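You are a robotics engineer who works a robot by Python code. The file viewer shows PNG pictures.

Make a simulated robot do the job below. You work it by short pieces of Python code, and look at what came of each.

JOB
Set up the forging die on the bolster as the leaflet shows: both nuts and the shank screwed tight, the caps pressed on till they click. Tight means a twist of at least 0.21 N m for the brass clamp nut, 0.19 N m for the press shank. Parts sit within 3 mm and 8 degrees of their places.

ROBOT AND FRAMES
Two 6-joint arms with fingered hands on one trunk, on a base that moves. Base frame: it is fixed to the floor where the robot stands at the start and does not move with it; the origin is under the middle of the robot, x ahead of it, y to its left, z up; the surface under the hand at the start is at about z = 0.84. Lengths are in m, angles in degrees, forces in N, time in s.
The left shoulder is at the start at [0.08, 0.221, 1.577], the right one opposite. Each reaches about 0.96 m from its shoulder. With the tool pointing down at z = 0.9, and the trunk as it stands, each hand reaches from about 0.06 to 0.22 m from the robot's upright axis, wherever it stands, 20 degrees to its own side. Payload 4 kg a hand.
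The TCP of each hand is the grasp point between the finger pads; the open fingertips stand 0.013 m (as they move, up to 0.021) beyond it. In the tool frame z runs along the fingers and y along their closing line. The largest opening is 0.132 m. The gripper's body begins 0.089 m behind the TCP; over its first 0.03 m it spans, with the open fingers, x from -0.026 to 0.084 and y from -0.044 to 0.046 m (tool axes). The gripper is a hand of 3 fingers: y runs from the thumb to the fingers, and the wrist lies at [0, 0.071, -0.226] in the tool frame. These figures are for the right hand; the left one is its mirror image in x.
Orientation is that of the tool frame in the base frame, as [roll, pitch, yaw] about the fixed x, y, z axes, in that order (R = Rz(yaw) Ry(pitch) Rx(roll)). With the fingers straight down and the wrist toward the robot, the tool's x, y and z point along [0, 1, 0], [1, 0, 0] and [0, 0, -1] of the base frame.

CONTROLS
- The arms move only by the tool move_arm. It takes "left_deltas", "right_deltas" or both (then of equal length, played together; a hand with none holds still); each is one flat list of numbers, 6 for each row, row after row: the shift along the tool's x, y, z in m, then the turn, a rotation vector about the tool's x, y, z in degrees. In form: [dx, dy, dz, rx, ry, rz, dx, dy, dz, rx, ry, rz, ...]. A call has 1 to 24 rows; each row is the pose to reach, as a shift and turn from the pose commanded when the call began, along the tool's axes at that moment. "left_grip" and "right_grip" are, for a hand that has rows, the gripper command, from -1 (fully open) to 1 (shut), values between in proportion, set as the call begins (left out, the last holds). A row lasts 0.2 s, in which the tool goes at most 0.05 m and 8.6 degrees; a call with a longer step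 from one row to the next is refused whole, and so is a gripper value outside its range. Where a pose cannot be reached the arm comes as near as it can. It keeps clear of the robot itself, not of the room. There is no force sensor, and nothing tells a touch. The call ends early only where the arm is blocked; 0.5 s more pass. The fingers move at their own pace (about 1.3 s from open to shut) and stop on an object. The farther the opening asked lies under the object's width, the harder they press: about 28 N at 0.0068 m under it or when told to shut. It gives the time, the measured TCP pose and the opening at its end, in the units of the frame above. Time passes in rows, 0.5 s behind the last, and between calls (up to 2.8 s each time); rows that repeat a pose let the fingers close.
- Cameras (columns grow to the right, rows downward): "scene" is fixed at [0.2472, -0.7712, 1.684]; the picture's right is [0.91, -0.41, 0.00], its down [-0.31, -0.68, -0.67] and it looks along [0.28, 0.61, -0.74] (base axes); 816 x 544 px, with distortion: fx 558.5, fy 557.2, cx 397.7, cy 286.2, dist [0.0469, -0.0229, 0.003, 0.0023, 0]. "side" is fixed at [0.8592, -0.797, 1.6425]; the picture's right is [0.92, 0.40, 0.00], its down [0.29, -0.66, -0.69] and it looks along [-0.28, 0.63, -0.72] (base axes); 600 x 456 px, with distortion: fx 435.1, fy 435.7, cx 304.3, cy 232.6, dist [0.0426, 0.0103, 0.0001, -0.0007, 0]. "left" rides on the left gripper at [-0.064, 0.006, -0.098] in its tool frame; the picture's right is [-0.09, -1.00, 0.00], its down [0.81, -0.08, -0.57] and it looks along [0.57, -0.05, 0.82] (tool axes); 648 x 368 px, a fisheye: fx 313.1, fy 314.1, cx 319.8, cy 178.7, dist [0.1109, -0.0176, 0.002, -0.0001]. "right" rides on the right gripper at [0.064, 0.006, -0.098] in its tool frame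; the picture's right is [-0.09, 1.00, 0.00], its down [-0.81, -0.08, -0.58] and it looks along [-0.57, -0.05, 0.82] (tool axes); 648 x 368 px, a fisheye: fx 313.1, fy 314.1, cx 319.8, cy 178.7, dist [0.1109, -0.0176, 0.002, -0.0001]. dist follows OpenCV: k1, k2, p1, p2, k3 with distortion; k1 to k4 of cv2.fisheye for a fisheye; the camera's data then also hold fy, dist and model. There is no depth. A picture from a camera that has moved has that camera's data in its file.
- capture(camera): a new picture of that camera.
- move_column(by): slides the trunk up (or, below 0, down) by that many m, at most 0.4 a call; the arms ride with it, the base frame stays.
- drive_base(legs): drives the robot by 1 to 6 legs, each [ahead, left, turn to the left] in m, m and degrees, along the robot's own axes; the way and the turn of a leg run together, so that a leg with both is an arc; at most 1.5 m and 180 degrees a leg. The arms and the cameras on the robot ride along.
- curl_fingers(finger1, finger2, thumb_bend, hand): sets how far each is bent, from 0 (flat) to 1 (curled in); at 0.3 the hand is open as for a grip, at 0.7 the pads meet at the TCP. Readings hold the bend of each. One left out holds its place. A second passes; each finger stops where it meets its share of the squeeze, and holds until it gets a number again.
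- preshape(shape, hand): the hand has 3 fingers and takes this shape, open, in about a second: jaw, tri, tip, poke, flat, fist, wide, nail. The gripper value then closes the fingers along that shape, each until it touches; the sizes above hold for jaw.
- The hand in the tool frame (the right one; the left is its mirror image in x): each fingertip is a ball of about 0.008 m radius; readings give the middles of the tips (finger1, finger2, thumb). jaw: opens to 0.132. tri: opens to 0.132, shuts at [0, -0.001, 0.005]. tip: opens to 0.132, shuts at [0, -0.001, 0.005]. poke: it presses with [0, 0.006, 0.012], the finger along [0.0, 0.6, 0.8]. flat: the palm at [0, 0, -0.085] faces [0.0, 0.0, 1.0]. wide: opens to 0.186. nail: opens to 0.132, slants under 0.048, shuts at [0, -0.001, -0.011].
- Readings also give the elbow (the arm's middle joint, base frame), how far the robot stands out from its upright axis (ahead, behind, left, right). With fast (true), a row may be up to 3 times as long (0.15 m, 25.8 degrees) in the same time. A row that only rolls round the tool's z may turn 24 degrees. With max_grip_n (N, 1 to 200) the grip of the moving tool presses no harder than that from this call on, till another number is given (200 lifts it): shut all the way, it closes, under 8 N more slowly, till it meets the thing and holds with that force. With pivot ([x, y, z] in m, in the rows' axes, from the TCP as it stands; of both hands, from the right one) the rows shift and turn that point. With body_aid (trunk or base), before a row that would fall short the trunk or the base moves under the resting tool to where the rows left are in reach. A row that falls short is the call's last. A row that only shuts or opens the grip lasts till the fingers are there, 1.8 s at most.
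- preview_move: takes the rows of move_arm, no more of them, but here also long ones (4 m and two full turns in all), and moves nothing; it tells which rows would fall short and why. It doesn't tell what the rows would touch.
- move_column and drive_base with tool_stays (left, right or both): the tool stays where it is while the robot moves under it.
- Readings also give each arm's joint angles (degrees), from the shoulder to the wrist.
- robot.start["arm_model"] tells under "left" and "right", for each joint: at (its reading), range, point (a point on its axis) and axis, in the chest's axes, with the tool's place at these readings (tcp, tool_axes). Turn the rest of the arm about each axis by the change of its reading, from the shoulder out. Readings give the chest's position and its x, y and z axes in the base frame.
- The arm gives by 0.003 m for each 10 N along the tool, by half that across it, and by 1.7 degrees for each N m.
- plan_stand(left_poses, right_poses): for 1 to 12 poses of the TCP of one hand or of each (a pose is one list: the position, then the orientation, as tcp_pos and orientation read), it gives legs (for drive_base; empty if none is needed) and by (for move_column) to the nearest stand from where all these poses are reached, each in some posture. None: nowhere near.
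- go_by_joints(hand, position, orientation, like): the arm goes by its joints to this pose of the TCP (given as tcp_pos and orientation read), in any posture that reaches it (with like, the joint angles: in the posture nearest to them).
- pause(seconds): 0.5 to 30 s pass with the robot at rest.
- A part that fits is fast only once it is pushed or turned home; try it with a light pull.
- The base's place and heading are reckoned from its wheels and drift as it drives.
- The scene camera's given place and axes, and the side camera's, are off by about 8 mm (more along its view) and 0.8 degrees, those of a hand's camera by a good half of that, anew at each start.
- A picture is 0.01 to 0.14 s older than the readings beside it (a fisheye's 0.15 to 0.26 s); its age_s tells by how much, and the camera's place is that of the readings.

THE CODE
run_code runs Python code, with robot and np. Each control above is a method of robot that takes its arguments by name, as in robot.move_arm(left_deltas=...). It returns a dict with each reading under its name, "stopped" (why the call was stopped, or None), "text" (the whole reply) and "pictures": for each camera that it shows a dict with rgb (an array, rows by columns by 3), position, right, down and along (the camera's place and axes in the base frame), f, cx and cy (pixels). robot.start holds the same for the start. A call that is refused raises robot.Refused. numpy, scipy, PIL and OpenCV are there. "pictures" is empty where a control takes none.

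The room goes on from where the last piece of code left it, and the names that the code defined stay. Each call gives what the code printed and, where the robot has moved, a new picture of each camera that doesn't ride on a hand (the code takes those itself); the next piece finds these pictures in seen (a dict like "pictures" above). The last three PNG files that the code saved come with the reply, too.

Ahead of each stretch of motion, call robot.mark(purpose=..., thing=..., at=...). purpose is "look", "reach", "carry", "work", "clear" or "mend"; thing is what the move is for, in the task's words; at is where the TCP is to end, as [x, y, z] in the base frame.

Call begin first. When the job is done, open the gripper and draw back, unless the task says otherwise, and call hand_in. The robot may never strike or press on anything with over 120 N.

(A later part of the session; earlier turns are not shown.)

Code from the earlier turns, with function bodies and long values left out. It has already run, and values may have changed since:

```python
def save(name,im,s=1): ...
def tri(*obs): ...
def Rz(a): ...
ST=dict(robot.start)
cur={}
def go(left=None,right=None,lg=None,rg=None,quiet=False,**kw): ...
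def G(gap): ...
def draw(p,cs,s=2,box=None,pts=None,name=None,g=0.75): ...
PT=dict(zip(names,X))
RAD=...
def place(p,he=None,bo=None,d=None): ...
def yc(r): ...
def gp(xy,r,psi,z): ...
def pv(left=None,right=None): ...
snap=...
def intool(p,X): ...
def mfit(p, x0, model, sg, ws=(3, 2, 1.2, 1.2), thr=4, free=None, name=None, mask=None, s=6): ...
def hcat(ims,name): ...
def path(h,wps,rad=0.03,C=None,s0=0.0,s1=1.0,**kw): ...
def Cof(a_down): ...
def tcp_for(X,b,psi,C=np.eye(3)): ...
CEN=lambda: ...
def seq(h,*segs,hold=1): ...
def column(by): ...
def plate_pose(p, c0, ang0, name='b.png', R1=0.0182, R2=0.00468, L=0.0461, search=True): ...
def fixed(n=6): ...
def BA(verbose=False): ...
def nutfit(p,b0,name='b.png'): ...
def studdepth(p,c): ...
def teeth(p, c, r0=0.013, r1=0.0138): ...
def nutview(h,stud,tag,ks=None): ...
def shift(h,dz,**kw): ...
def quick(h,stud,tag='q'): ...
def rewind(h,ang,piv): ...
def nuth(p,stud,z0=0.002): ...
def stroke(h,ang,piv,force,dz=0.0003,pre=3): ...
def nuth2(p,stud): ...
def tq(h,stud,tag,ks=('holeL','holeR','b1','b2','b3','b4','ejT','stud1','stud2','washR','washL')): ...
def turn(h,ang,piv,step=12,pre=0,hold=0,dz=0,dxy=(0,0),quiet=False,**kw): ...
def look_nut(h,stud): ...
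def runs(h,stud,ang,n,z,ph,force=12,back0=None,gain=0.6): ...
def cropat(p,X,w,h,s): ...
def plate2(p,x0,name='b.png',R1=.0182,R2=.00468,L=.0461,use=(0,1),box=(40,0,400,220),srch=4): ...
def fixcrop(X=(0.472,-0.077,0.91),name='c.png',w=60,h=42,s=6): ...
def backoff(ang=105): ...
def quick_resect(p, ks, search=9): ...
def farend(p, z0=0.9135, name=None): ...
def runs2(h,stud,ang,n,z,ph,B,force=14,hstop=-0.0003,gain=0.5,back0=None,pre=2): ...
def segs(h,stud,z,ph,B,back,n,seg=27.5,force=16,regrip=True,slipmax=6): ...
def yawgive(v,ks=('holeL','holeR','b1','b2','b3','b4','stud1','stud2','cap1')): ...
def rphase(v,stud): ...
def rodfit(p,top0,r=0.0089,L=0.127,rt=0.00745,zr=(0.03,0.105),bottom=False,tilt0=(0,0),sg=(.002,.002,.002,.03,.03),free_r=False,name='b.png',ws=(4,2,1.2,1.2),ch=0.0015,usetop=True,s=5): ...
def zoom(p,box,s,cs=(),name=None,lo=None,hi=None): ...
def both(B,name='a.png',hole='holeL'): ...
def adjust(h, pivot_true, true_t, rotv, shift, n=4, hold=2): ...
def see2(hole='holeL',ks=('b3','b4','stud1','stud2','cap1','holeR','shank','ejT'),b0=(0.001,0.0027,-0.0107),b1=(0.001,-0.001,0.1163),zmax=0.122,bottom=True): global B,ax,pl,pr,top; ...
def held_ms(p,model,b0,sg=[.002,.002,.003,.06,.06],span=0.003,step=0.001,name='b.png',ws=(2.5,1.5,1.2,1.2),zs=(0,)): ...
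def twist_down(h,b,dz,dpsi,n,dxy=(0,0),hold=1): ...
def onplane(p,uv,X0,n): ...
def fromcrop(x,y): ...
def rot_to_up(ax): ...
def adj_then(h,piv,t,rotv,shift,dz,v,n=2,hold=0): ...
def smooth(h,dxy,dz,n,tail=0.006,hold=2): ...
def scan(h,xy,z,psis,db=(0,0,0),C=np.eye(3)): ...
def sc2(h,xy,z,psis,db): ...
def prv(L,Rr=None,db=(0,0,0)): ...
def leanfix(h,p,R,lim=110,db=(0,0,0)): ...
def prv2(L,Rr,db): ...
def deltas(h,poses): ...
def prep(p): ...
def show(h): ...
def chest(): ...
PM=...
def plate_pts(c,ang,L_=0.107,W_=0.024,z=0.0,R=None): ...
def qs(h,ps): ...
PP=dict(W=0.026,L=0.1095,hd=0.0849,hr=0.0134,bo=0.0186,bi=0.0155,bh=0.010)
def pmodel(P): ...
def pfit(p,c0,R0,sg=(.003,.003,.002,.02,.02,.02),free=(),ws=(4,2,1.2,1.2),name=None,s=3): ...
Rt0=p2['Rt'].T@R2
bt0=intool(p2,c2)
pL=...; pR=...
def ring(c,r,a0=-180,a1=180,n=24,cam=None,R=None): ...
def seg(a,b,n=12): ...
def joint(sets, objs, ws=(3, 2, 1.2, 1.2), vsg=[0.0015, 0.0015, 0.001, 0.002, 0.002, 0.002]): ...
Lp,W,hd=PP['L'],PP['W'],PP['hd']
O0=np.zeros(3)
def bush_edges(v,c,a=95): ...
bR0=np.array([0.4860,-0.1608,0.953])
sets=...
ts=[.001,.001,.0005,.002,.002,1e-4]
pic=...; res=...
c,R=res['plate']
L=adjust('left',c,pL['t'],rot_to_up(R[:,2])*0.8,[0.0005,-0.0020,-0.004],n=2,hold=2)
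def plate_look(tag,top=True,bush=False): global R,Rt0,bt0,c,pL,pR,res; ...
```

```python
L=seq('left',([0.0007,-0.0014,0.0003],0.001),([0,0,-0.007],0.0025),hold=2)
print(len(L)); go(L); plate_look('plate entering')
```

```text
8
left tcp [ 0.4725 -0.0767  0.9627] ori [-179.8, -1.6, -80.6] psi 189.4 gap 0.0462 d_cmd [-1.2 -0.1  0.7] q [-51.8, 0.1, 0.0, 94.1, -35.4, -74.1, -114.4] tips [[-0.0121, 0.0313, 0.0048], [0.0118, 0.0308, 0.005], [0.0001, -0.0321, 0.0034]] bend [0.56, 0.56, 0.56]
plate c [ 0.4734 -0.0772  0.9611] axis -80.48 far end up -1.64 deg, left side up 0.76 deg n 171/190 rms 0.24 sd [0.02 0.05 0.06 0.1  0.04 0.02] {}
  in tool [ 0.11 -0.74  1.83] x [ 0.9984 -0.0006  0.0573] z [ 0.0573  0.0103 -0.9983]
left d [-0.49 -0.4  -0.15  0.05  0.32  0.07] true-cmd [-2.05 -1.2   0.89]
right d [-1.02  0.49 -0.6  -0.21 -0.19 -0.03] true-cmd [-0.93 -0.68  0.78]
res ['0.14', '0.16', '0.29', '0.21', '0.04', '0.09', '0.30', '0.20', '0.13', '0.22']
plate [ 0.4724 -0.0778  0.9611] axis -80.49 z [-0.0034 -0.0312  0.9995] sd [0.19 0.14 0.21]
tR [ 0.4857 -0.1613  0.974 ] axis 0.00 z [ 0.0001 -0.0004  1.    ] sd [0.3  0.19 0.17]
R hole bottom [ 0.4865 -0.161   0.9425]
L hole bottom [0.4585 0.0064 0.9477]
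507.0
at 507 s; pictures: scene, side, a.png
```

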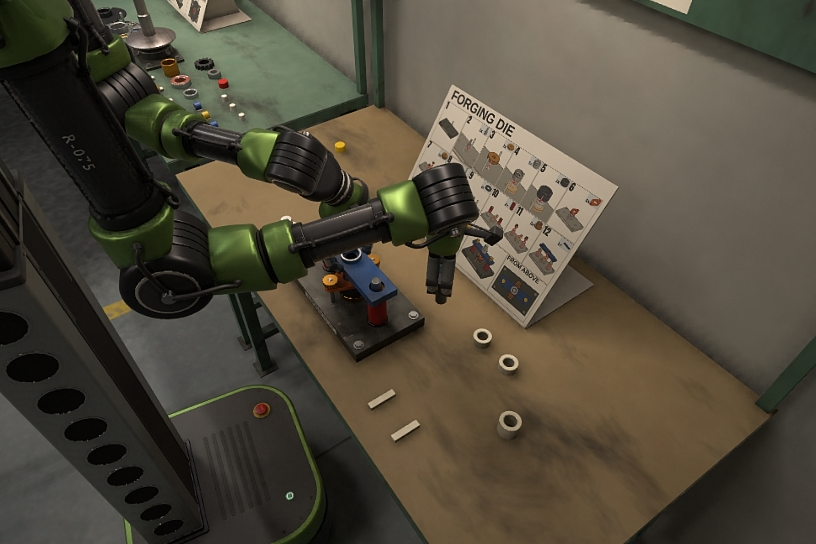

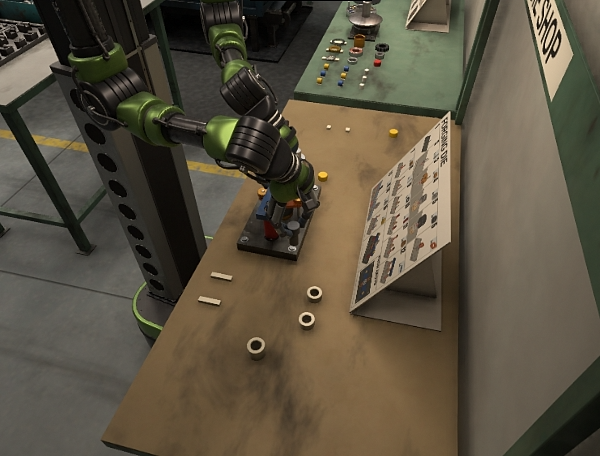

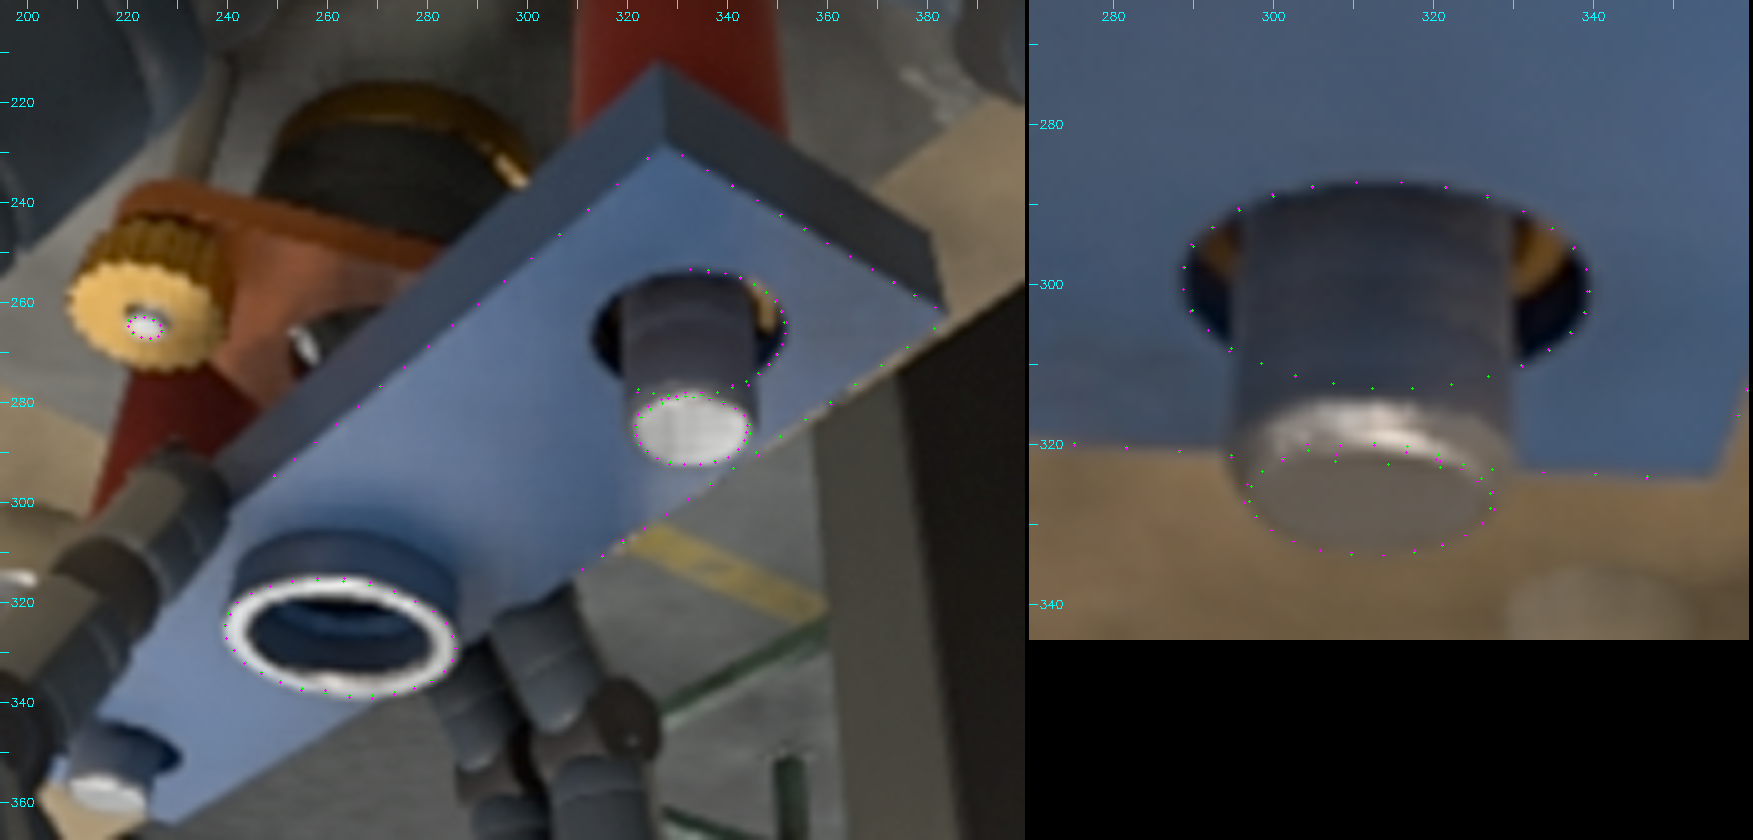

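```python
L=adj_then('left',c,pL['t'],rot_to_up(R[:,2])*0.9,[-0.0005,0.0005,-0.003],-0.0072,0.003,n=2,hold=2)
go(L); plate_look('plate down')
```

```text
left tcp [ 0.4705 -0.0778  0.9558] ori [179.8, -3.4, -80.7] psi 189.3 gap 0.0462 d_cmd [-2.7 -1.8  4. ] q [-51.1, -0.6, 0.0, 93.7, -34.4, -71.8, -113.6] tips [[-0.0121, 0.0313, 0.0048], [0.0118, 0.0308, 0.005], [0.0001, -0.0321, 0.0034]] bend [0.56, 0.56, 0.56]
plate c [ 0.4715 -0.0789  0.9549] axis -80.54 far end up 0.01 deg, left side up -0.16 deg n 171/190 rms 0.29 sd [0.02 0.05 0.06 0.1  0.04 0.02] {}
  in tool [ 0.08 -0.79  1.5 ] x [ 0.9984 -0.0009  0.0564] z [ 0.0564  0.0066 -0.9984]
left d [ 0.34  0.74 -1.01  0.07  0.12  0.08] true-cmd [-1.73 -1.66  3.63]
right d [-0.71  0.19 -0.1  -0.32 -0.08 -0.03] true-cmd [-0.82 -0.78  1.37]
res ['0.18', '0.14', '0.23', '0.42', '0.11', '0.13', '0.24', '0.23', '0.13', '0.26']
plate [ 0.4723 -0.0777  0.954 ] axis -80.53 z [-0.0004  0.0001  1.    ] sd [0.14 0.14 0.17]
tR [ 0.4854 -0.1612  0.974 ] axis 0.00 z [ 0.0001 -0.0008  1.    ] sd [0.26 0.2  0.16]
R hole bottom [ 0.4863 -0.1614  0.938 ]
L hole bottom [0.4583 0.006  0.938 ]
508.4
at 508 s; pictures: scene, side, a.png
```

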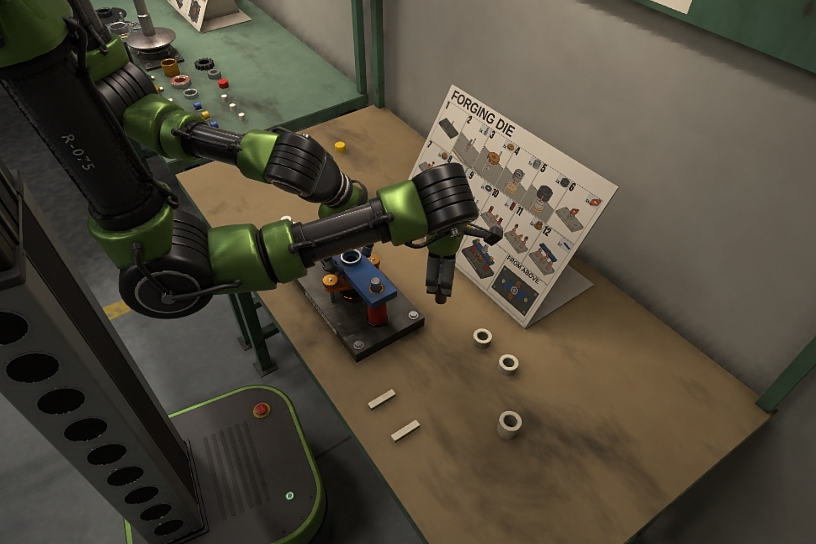

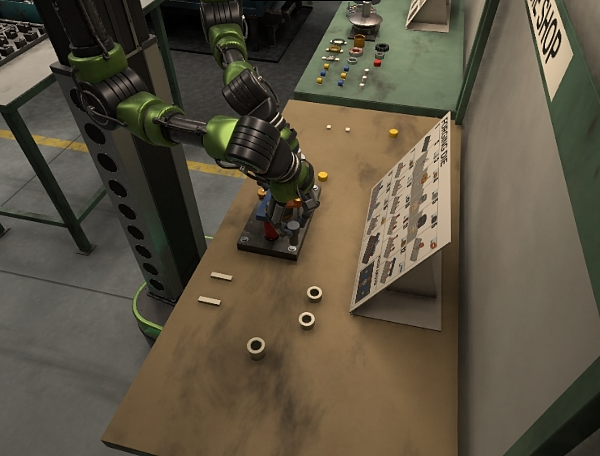

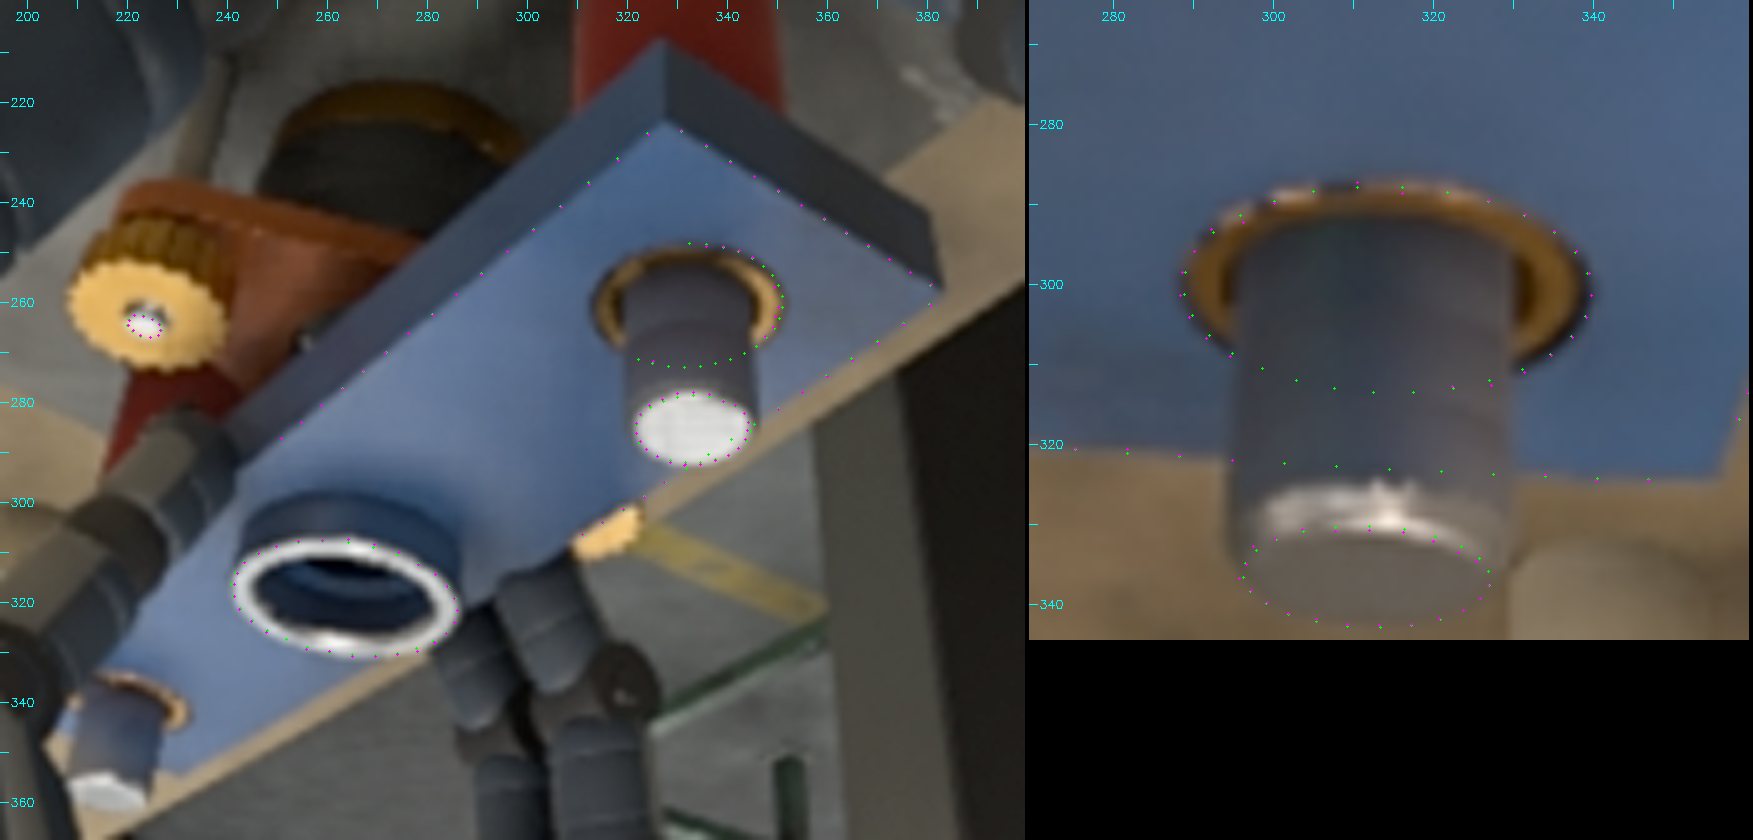

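```python
PT['boss']=np.array([0.4723,-0.0777,0.9638]); RAD['boss']=0.01868
PT['topR']=np.array([0.4856,-0.1611,0.974]); PT['topL']=np.array([0.4583,0.0066,0.974])
print(sc2('left',PT['boss'][:2],0.975,range(135,260,5),(0,0,0)))
p0=cur['left'][0]; gL=gp(PT['shank'],0.0225,232,0.915)
L=[cur['left']]*2+path('left',[(p0[0],p0[1]+0.002,1.012,189.4),(0.44,0.08,1.005,215),(gL[0],gL[1],0.95,230),gL],rad=[0.02,0.05,0.03],vs=0.042,s1=0.5); L+=[L[-1]]*2
cR,axR,xR=held_ms(pR,PM,[0.0008,0.0012,-0.003],zs=(0,),name=None)
bP=np.array([0.0008,0.0012,0.052]); TR=tcp_for(PT['boss']+[0.0005,0.0005,0.007],bP,250)
Rr=[cur['right']]*4+path('right',[(0.545,-0.17,1.034,241),(TR[0]+0.004,TR[1]-0.006,1.034,249),TR],rad=[0.04,0.01],vs=0.03); Rr+=[Rr[-1]]*2
print(len(L),len(Rr))
for (a,_),(b,_) in zip(L,Rr): print(np.round(a,3),np.round(b,3),'%.3f'%np.linalg.norm(a-b))
pv(L,Rr)
```

```text
135:-6(j7)/173 140:-3(j7)/173 145:4(j7)/172 150:11(j7)/172 155:17(j7)/172 160:24(j7)/172 165:30(j7)/172 170:36(j7)/172 175:41(j7)/173 180:44(j6)/173 185:41(j6)/174 190:38(j6)/174 195:35(j6)/175 200:32(j6)/176 205:29(j6)/178 210:26(j6)/180 215:23(j6)/182 220:20(j6)/184 225:17(j6)/187 230:14(j6)/190 235:11(j6)/193 240:8(j6)/196 245:6(j6)/199 250:3(j6)/203 255:1(j6)/207
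fit c [ 0.5764 -0.2269  0.9997] tilt deg [-0.89  0.08] free mm [] n 48/56 rms 0.24 sd [0.1  0.09 0.25 0.34 0.44]
in tool [ 1.13  1.17 -3.37] axis [-0.0081  0.0044 -1.    ]
14 14
[ 0.473 -0.076  0.952] [ 0.577 -0.224  0.995] 0.186
[ 0.473 -0.076  0.952] [ 0.577 -0.224  0.995] 0.186
[ 0.473 -0.075  0.974] [ 0.577 -0.224  0.995] 0.183
[ 0.471 -0.065  1.01 ] [ 0.577 -0.224  0.995] 0.192
[ 0.463 -0.026  1.01 ] [ 0.569 -0.211  1.005] 0.214
[0.454 0.014 1.008] [ 0.556 -0.189  1.02 ] 0.228
[0.445 0.054 1.005] [ 0.541 -0.166  1.03 ] 0.241
[0.435 0.091 0.993] [ 0.524 -0.143  1.034] 0.253
[0.423 0.124 0.972] [ 0.505 -0.119  1.034] 0.264
[0.413 0.15  0.947] [ 0.487 -0.096  1.034] 0.271
[0.412 0.154 0.924] [ 0.475 -0.079  1.029] 0.264
[0.412 0.154 0.915] [ 0.472 -0.076  1.023] 0.261
[0.412 0.154 0.915] [ 0.472 -0.076  1.023] 0.261
[0.412 0.154 0.915] [ 0.472 -0.076  1.023] 0.261
left rows 14 min margin 27.5 at 6 step 0.041 6.7 jump 7
   column 0.168 elbow z 1.200
right rows 14 min margin 29.6 at 6 step 0.030 2.4 jump 4
   column 0.154 elbow z 1.200
every row is in reach
at 508 s; pictures: scene, side
```

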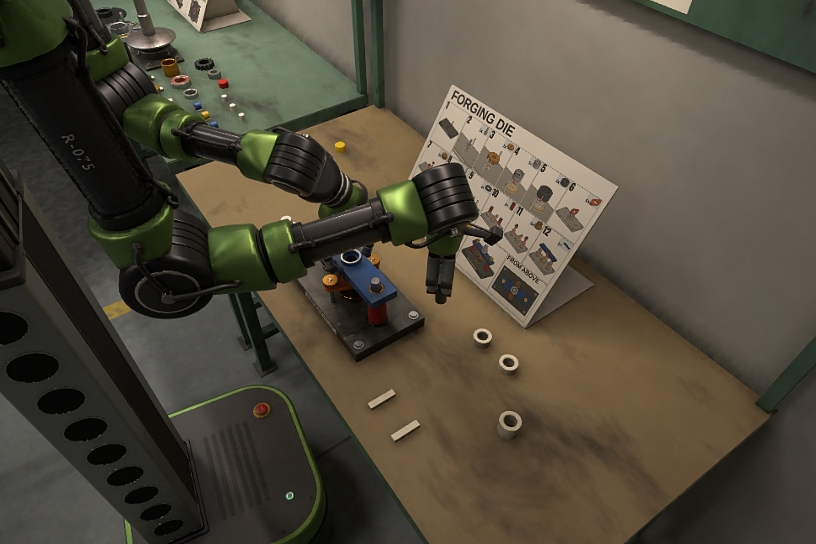

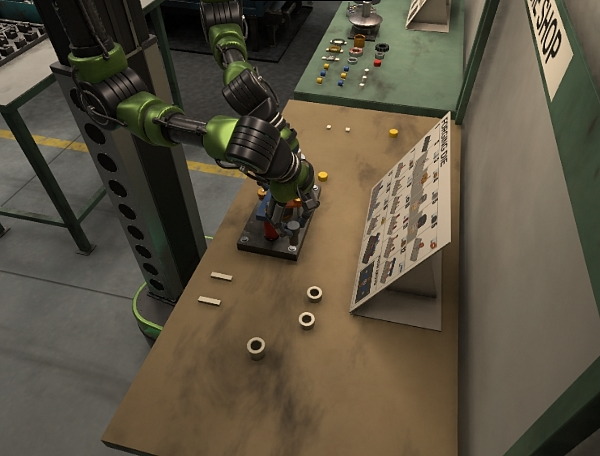

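```python
L[0]=(L[0][0]+[0,0,0.002],L[0][1]); L[1]=(L[1][0]+[0,0,0.004],L[1][1])
robot.mark(purpose='carry',thing='the punch',at=[float(v) for v in TR[:3]])
go(L,Rr,lg=G(0.066))
pR=snap('right','punch over boss',6); quick_resect(pR,['b1','b2','b3','b4','stud1','stud2','topR','topL'])
pL=snap('left','shank hover',6)
pc2=np.array([0.4723,-0.0777,0.954])
mk=[(PT[k],RAD[k]) for k in ['topL','topR','b1','b2','b3','b4','stud1','stud2','boss']]
save('a.png',np.vstack([draw(pR,mk+[plate_pts(pc2,99.47,Lp,W)],s=2),draw(pL,[(PT['shank'],0.0114),(PT['cap1'],0.0134)],s=2)]))
S,D=fixcrop((0.472,-0.077,0.97),w=70,h=55,s=5)
```

```text
left tcp [0.4108 0.1546 0.9142] ori [-179.9, -0.2, -38.3] psi 231.7 gap 0.066 d_cmd [-1.   0.5 -0.8] q [-30.5, -21.1, 0.0, 105.4, -40.4, -80.5, -92.0] tips [[-0.0132, 0.0408, 0.0051], [0.0125, 0.0398, 0.0051], [-0.0002, -0.0419, 0.0053]] bend [0.5, 0.5, 0.5]
right tcp [ 0.4716 -0.0746  1.0245] ori [179.9, -0.1, -20.1] psi 249.9 gap 0.0208 d_cmd [-0.9  1.2  1.7] q [-15.7, -12.5, 0.0, 116.8, 31.9, -79.9, 126.8] tips [[0.012, 0.0189, 0.0045], [-0.0117, 0.0167, 0.0051], [0.0002, -0.0187, 0.0039]] bend [0.64, 0.65, 0.64]
view 213 ['b4', 'stud2'] res px 0.05 d [ 0.91  0.09 -1.15 -0.02  0.    0.06] true-cmd [-0.69 -0.13  0.63]
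at 512 s; pictures: scene, side, a.png, c.png
```

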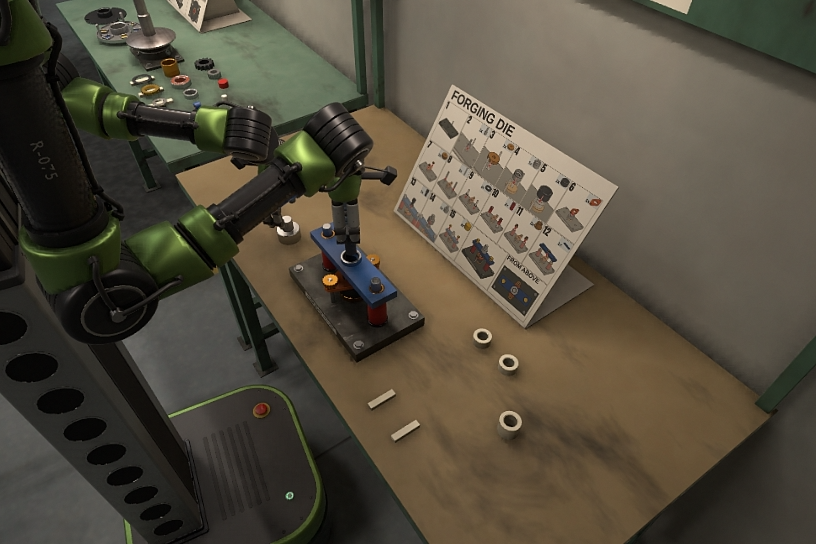

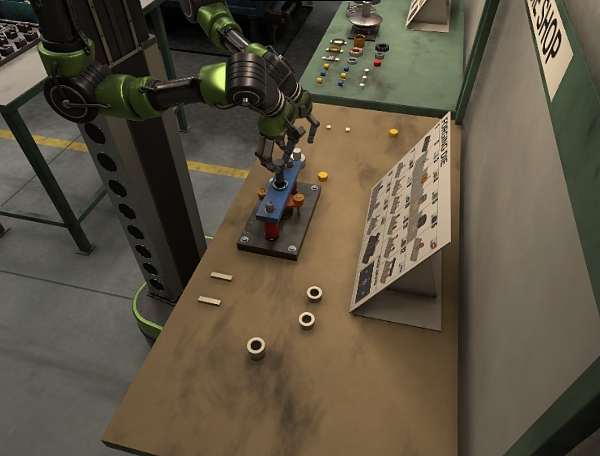

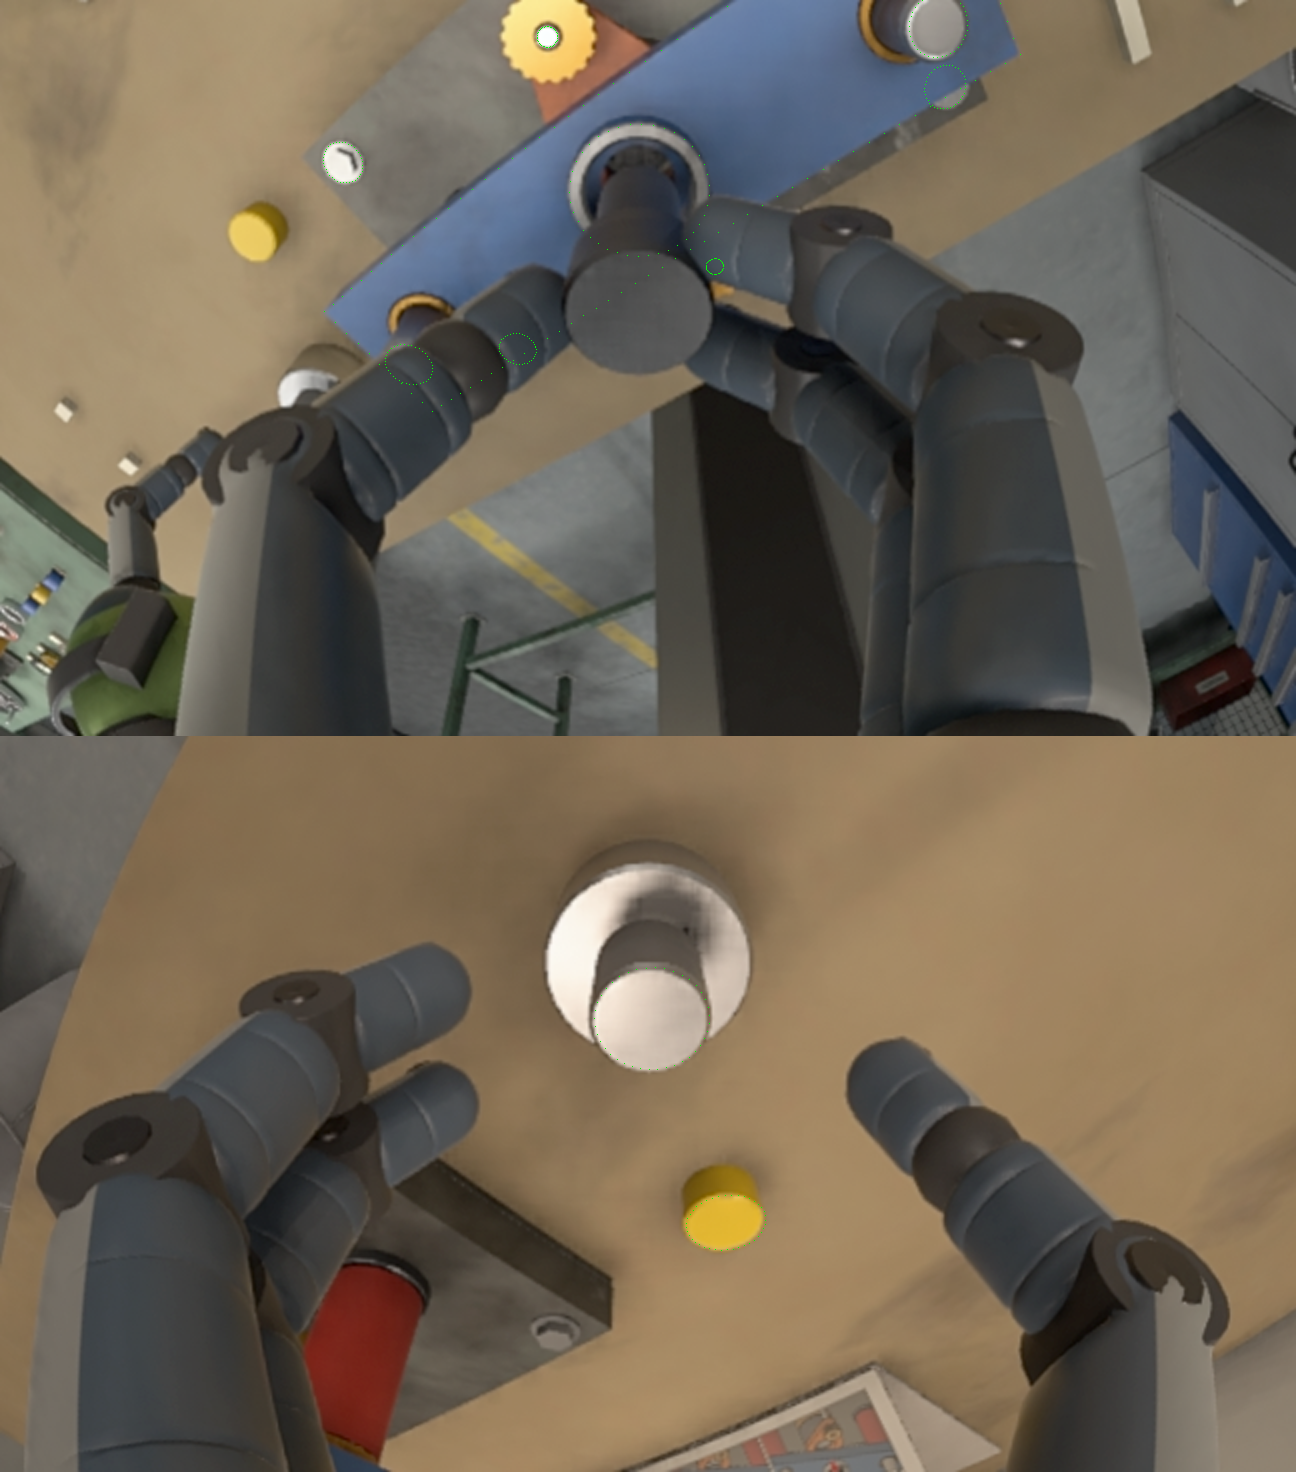

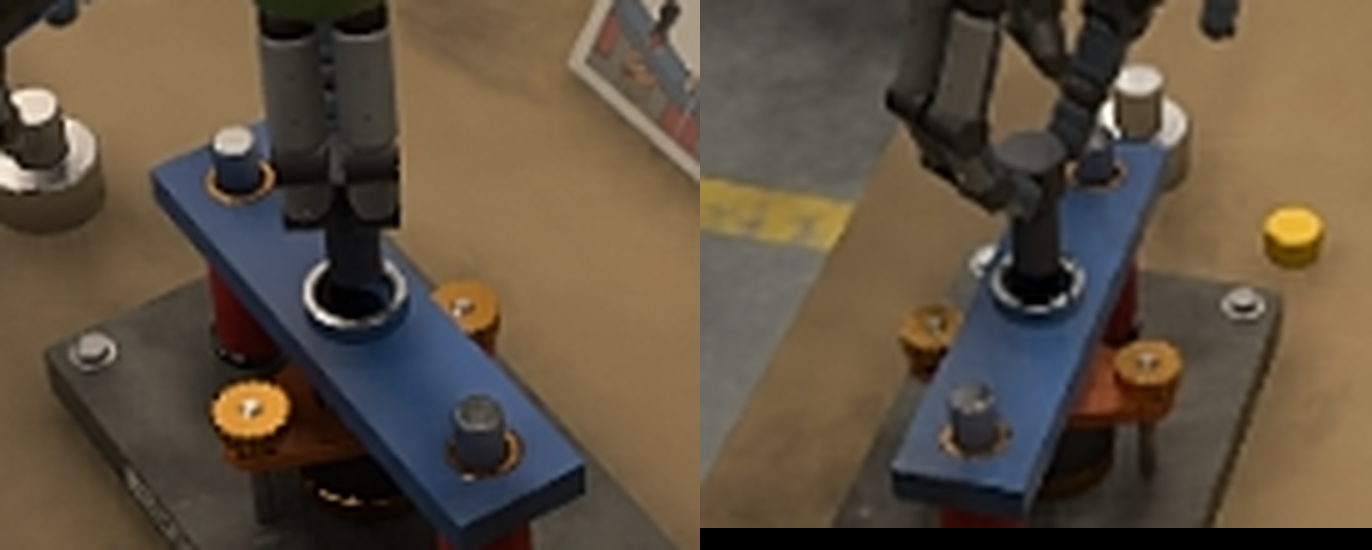

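```python
def sil(v,c,r,z0,z1,n=8):
    # silhouette lines of an upright cylinder, in its own (unrotated) frame
    d=v['position'][:2]-c[:2]; D_=np.linalg.norm(d); ac=np.arctan2(d[1],d[0]); da=np.arccos(r/D_)
    return [seg([r*np.cos(ac+s*da),r*np.sin(ac+s*da),z0],[r*np.cos(ac+s*da),r*np.sin(ac+s*da),z1],n) for s in (1,-1)]
def acam(v,c): return np.degrees(np.arctan2(v['position'][1]-c[1],v['position'][0]-c[0]))
top0=pR['t']+pR['Rt']@np.array([0.0008,0.0012,-0.003]); ac=acam(pR,top0)
for rs in (0.0097,0.010,0.0103):
    sets=[(pR,'punch',ring(O0,0.0132,n=36)),(pR,'punch',ring([0,0,-0.0175],0.0139,ac-55,ac+55,14)),(pR,'punch',ring([0,0,-0.054],rs,ac-70,ac+70,14))]+[(pR,'punch',e) for e in sil(pR,top0,rs,-0.036,-0.053)]
    sets+=[(pR,'plate',ring([0,0,PP['bh']],PP['bo'],ac-110,ac+100,30)),(pR,'plate',ring([0,0,PP['bh']],PP['bi'],ac-110,ac+100,30)),(pR,'plate',seg([0.03,-W,0],[0.10,-W,0])),(pR,'plate',seg([-0.10,W,0],[0.03,W,0],20)),(pR,None,ring(PT['stud2'],0.003,n=12)),(pR,None,ring(PT['b4'],0.0093,n=16))]
    res,pic=joint(sets,dict(punch=(top0,np.eye(3),[.002,.002,.001,.03,.03,1e-4]),plate=(pc2,Rz(-80.53),[.001,.001,.0003,.002,.002,.003])))
    t_,Rp=res['punch']; print(rs,'top in tool',intool(pR,t_)*1000,'tip',t_-0.055*Rp[:,2],'plate',res['plate'][0])
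    if rs==0.010: im1=pic(pR,(275,50,365,195),7)
SKM=[(0,0.0114,-180,180,36),(-0.024,0.0232,-130,130,36),(-0.0513,0.024,-55,55,16),(-0.024,0.0122,-50,50,10)]
xk,im2=mfit(pL,[*PT['shank'],0,0],SKM,[.003,.003,.0005,.002,.002],free=[(0,1),(1,1),([1,3],0),(2,1),(3,1)],s=6,ws=(5,3,2,1.2,1.2))
print(intool(pL,xk[:3])*1000)
hcat([im1,im2],'a.png')
```

```text
right d [ 0.85  0.05 -1.08 -0.01 -0.02  0.04] true-cmd [-0.75 -0.17  0.71]
res ['0.17', '0.22', '0.43', '0.31', '0.19', '0.13', '0.12', '0.10', '0.08', '0.07', '0.14']
punch [ 0.4724 -0.0775  1.0268] axis 0.00 z [-0.0152  0.0029  0.9999] sd [0.24 0.23 0.46]
plate [ 0.4724 -0.0773  0.954 ] axis -80.53 z [0.0007 0.0004 1.    ] sd [0.16 0.18 0.28]
0.0097 top in tool [ 1.1952  1.1567 -3.3368] tip [ 0.4733 -0.0776  0.9719] plate [ 0.4724 -0.0773  0.954 ]
right d [ 0.85  0.05 -1.08 -0.01 -0.02  0.04] true-cmd [-0.75 -0.17  0.7 ]
res ['0.19', '0.20', '0.21', '0.39', '0.65', '0.13', '0.12', '0.10', '0.08', '0.07', '0.14']
punch [ 0.4724 -0.0774  1.0268] axis 0.00 z [-0.0088  0.0079  0.9999] sd [0.24 0.23 0.46]
plate [ 0.4724 -0.0773  0.954 ] axis -80.53 z [0.0007 0.0004 1.    ] sd [0.16 0.18 0.28]
0.01 top in tool [ 1.2033  1.1475 -3.3298] tip [ 0.4729 -0.0779  0.9718] plate [ 0.4724 -0.0773  0.954 ]
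right d [ 0.85  0.05 -1.05 -0.02 -0.02  0.04] true-cmd [-0.75 -0.17  0.74]
res ['0.13', '0.17', '0.20', '0.09', '0.04', '0.13', '0.12', '0.10', '0.08', '0.07', '0.14']
punch [ 0.4724 -0.0774  1.0267] axis 0.00 z [-0.0016  0.0053  1.    ] sd [0.24 0.23 0.45]
plate [ 0.4724 -0.0773  0.954 ] axis -80.53 z [0.0007 0.0004 1.    ] sd [0.16 0.18 0.28]
0.0103 top in tool [ 1.1114  1.148  -3.128 ] tip [ 0.4724 -0.0777  0.9717] plate [ 0.4724 -0.0773  0.954 ]
fit c [0.4114 0.1529 0.8923] tilt deg [0.01 0.01] free mm [-0.11  0.57 -1.89  1.07  0.22] n 97/98 rms 0.16 sd [0.23 0.14 0.49 0.11 0.09]
[ 0.6817  1.521  22.516 ]
at 512 s; pictures: a.png
```

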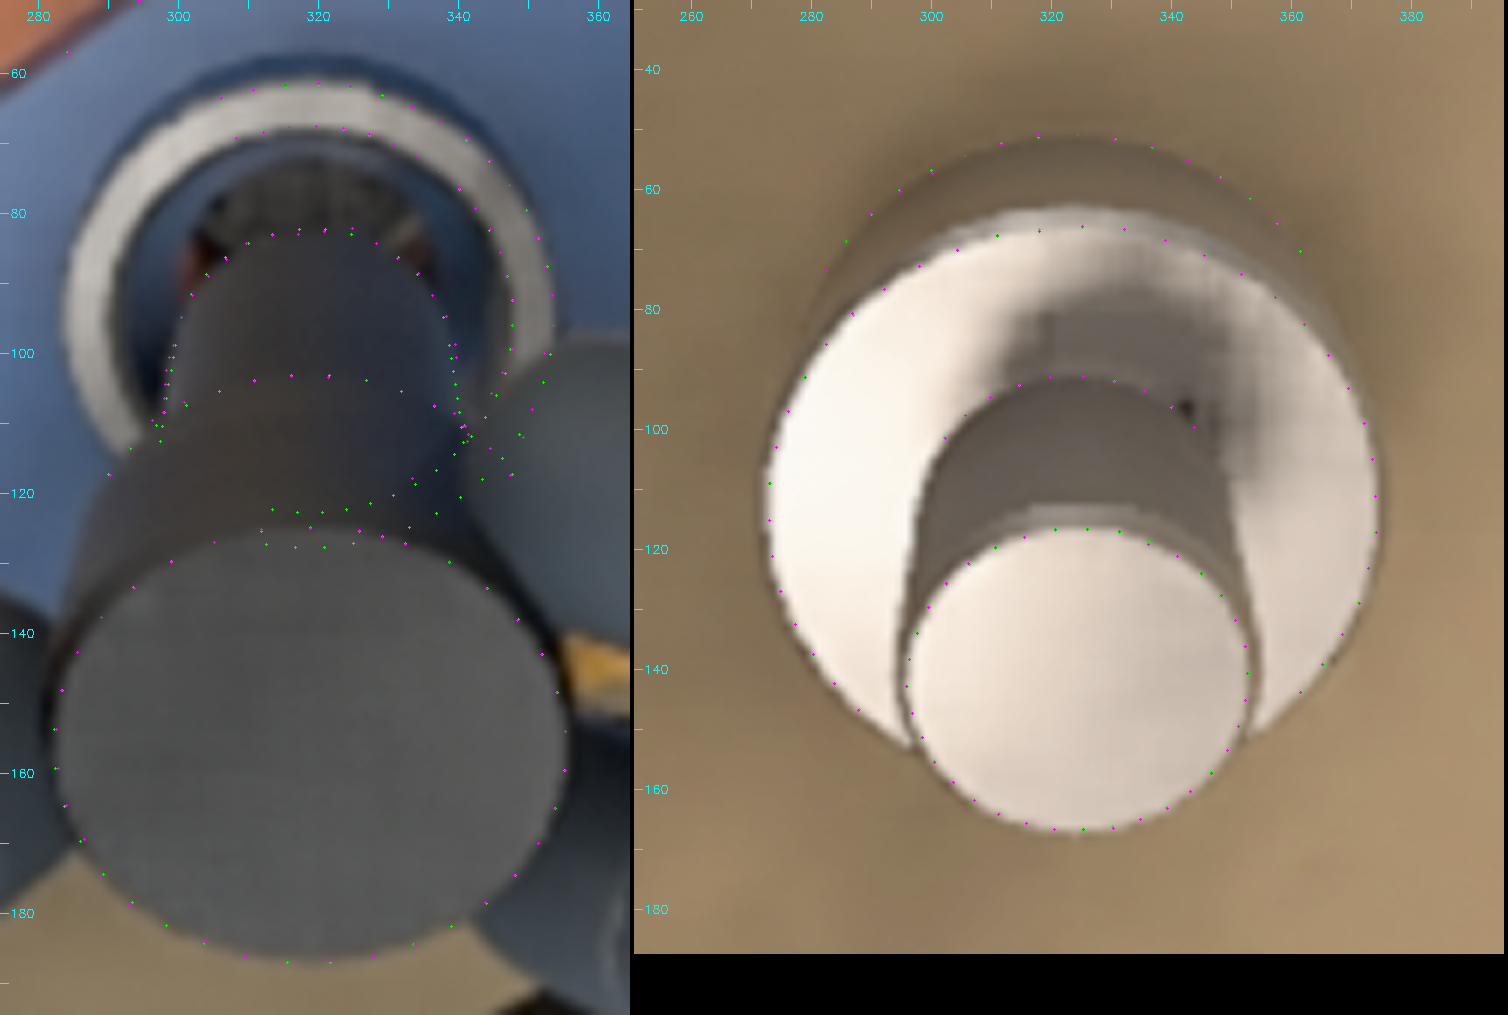

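```python
SKM=[(0,0.0113,-180,180,36),(-0.0259,0.0238,-130,130,36),(-0.0513,0.025,-55,55,16),(-0.0259,0.0124,-50,50,10)]
Rr=seq('right',([0.0003,0.0003,-0.015],0.007),([0,0,-0.011],0.003),hold=2)
d=cur['left'][1]@np.array([0.0006,0.0008,0]); L=smooth('left',d[:2],-0.0528,6,hold=0)
if pv(L,Rr):
    go(L,Rr)
    def punch_look(tag,tip=False):
        global pR,res
        pR=snap('right',tag,6); top0=pR['t']+pR['Rt']@np.array([0.0011,0.0011,-0.003]); ac=acam(pR,top0)
        c1,a1,_=held_ms(pR,PM,[0.0008,0.0012,-0.003],zs=(-0.006,-0.003,0),name=None)
        sets=[(pR,'punch',ring(O0,0.0132,n=36)),(pR,'punch',ring([0,0,-0.0175],0.0139,ac-55,ac+55,14))]
        sets+=[(pR,'plate',ring([0,0,PP['bh']],PP['bo'],ac-75,ac+55,30)),(pR,'plate',ring([0,0,PP['bh']],PP['bi'],ac-65,ac+55,30)),(pR,'plate',seg([0.04,-W,0],[0.10,-W,0])),(pR,'plate',seg([-0.10,W,0],[0.03,W,0],20)),(pR,None,ring(PT['stud2'],0.003,n=12)),(pR,None,ring(PT['b4'],0.0093,n=16))]
        res,pic=joint(sets,dict(punch=(c1,np.eye(3),[.002,.002,.002,.03,.03,1e-4]),plate=(pc2,Rz(-80.53),[.001,.001,.0003,.002,.002,.003])),ws=(4,2,1.2,1.2))
        t_,Rp=res['punch']; print('top in tool',intool(pR,t_)*1000,'tip',t_-0.055*Rp[:,2],'plate',res['plate'][0]); save('b.png',pic(pR,(265,50,375,205),6))
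    punch_look('punch started')
    pL=snap('left','shank around'); cL,axL,xL=held_ms(pL,SKM,[0,0.0006,-0.0303],name='a.png')
    S,D=fixcrop((0.472,-0.077,0.97),w=50,h=45,s=6)
```

```text
left rows 9 min margin 35.0 at 0 step 0.011 0.0 jump 2
   column 0.165 elbow z 1.207
right rows 10 min margin 31.9 at 0 step 0.007 0.0 jump 1
   column 0.153 elbow z 1.202
every row is in reach
left tcp [0.4105 0.1526 0.863 ] ori [-179.9, -0.2, -38.3] psi 231.7 gap 0.066 d_cmd [-1.3 -0.5  0.8] q [-31.0, -18.7, 0.0, 94.4, -41.6, -74.3, -86.0] tips [[-0.0132, 0.0408, 0.0051], [0.0125, 0.0398, 0.0051], [-0.0002, -0.0419, 0.0053]] bend [0.5, 0.5, 0.5]
right tcp [ 0.4722 -0.0763  0.9978] ori [179.9, -0.1, -20.1] psi 249.9 gap 0.0184 d_cmd [-0.6 -0.8  1. ] q [-15.8, -12.8, 0.0, 112.6, 32.4, -76.1, 124.5] tips [[0.0117, 0.0187, 0.0044], [-0.0122, 0.0163, 0.0049], [0.0002, -0.018, 0.006]] bend [0.64, 0.65, 0.65]
fit c [ 0.4734 -0.0771  1.0009] tilt deg [0.26 0.77] free mm [] n 54/56 rms 0.21 sd [0.1  0.06 0.2  0.26 0.38]
in tool [ 1.36  0.69 -2.95] axis [ 0.0017 -0.0132 -0.9999]
right d [-0.11  0.86 -0.69 -0.03  0.01  0.02] true-cmd [-0.52  0.36  0.43]
res ['0.15', '0.37', '0.13', '0.18', '0.11', '0.10', '0.11', '0.05']
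punch [ 0.4733 -0.0763  1.0002] axis -0.00 z [0.0002 0.0156 0.9999] sd [0.21 0.19 0.44]
plate [ 0.4726 -0.0774  0.954 ] axis -80.58 z [-0.0002 -0.0003  1.    ] sd [0.15 0.17 0.28]
top in tool [ 1.3756  0.7166 -2.9964] tip [ 0.4733 -0.0771  0.9452] plate [ 0.4726 -0.0774  0.954 ]
fit c [0.4115 0.1529 0.8932] tilt deg [ 0.29 -0.1 ] free mm [] n 85/98 rms 0.27 sd [0.06 0.05 0.07 0.09 0.09]
in tool [ -0.56  -1.29 -30.59] axis [ 0.0079 -0.0029 -1.    ]
at 515 s; pictures: scene, side, b.png, a.png, c.png
```

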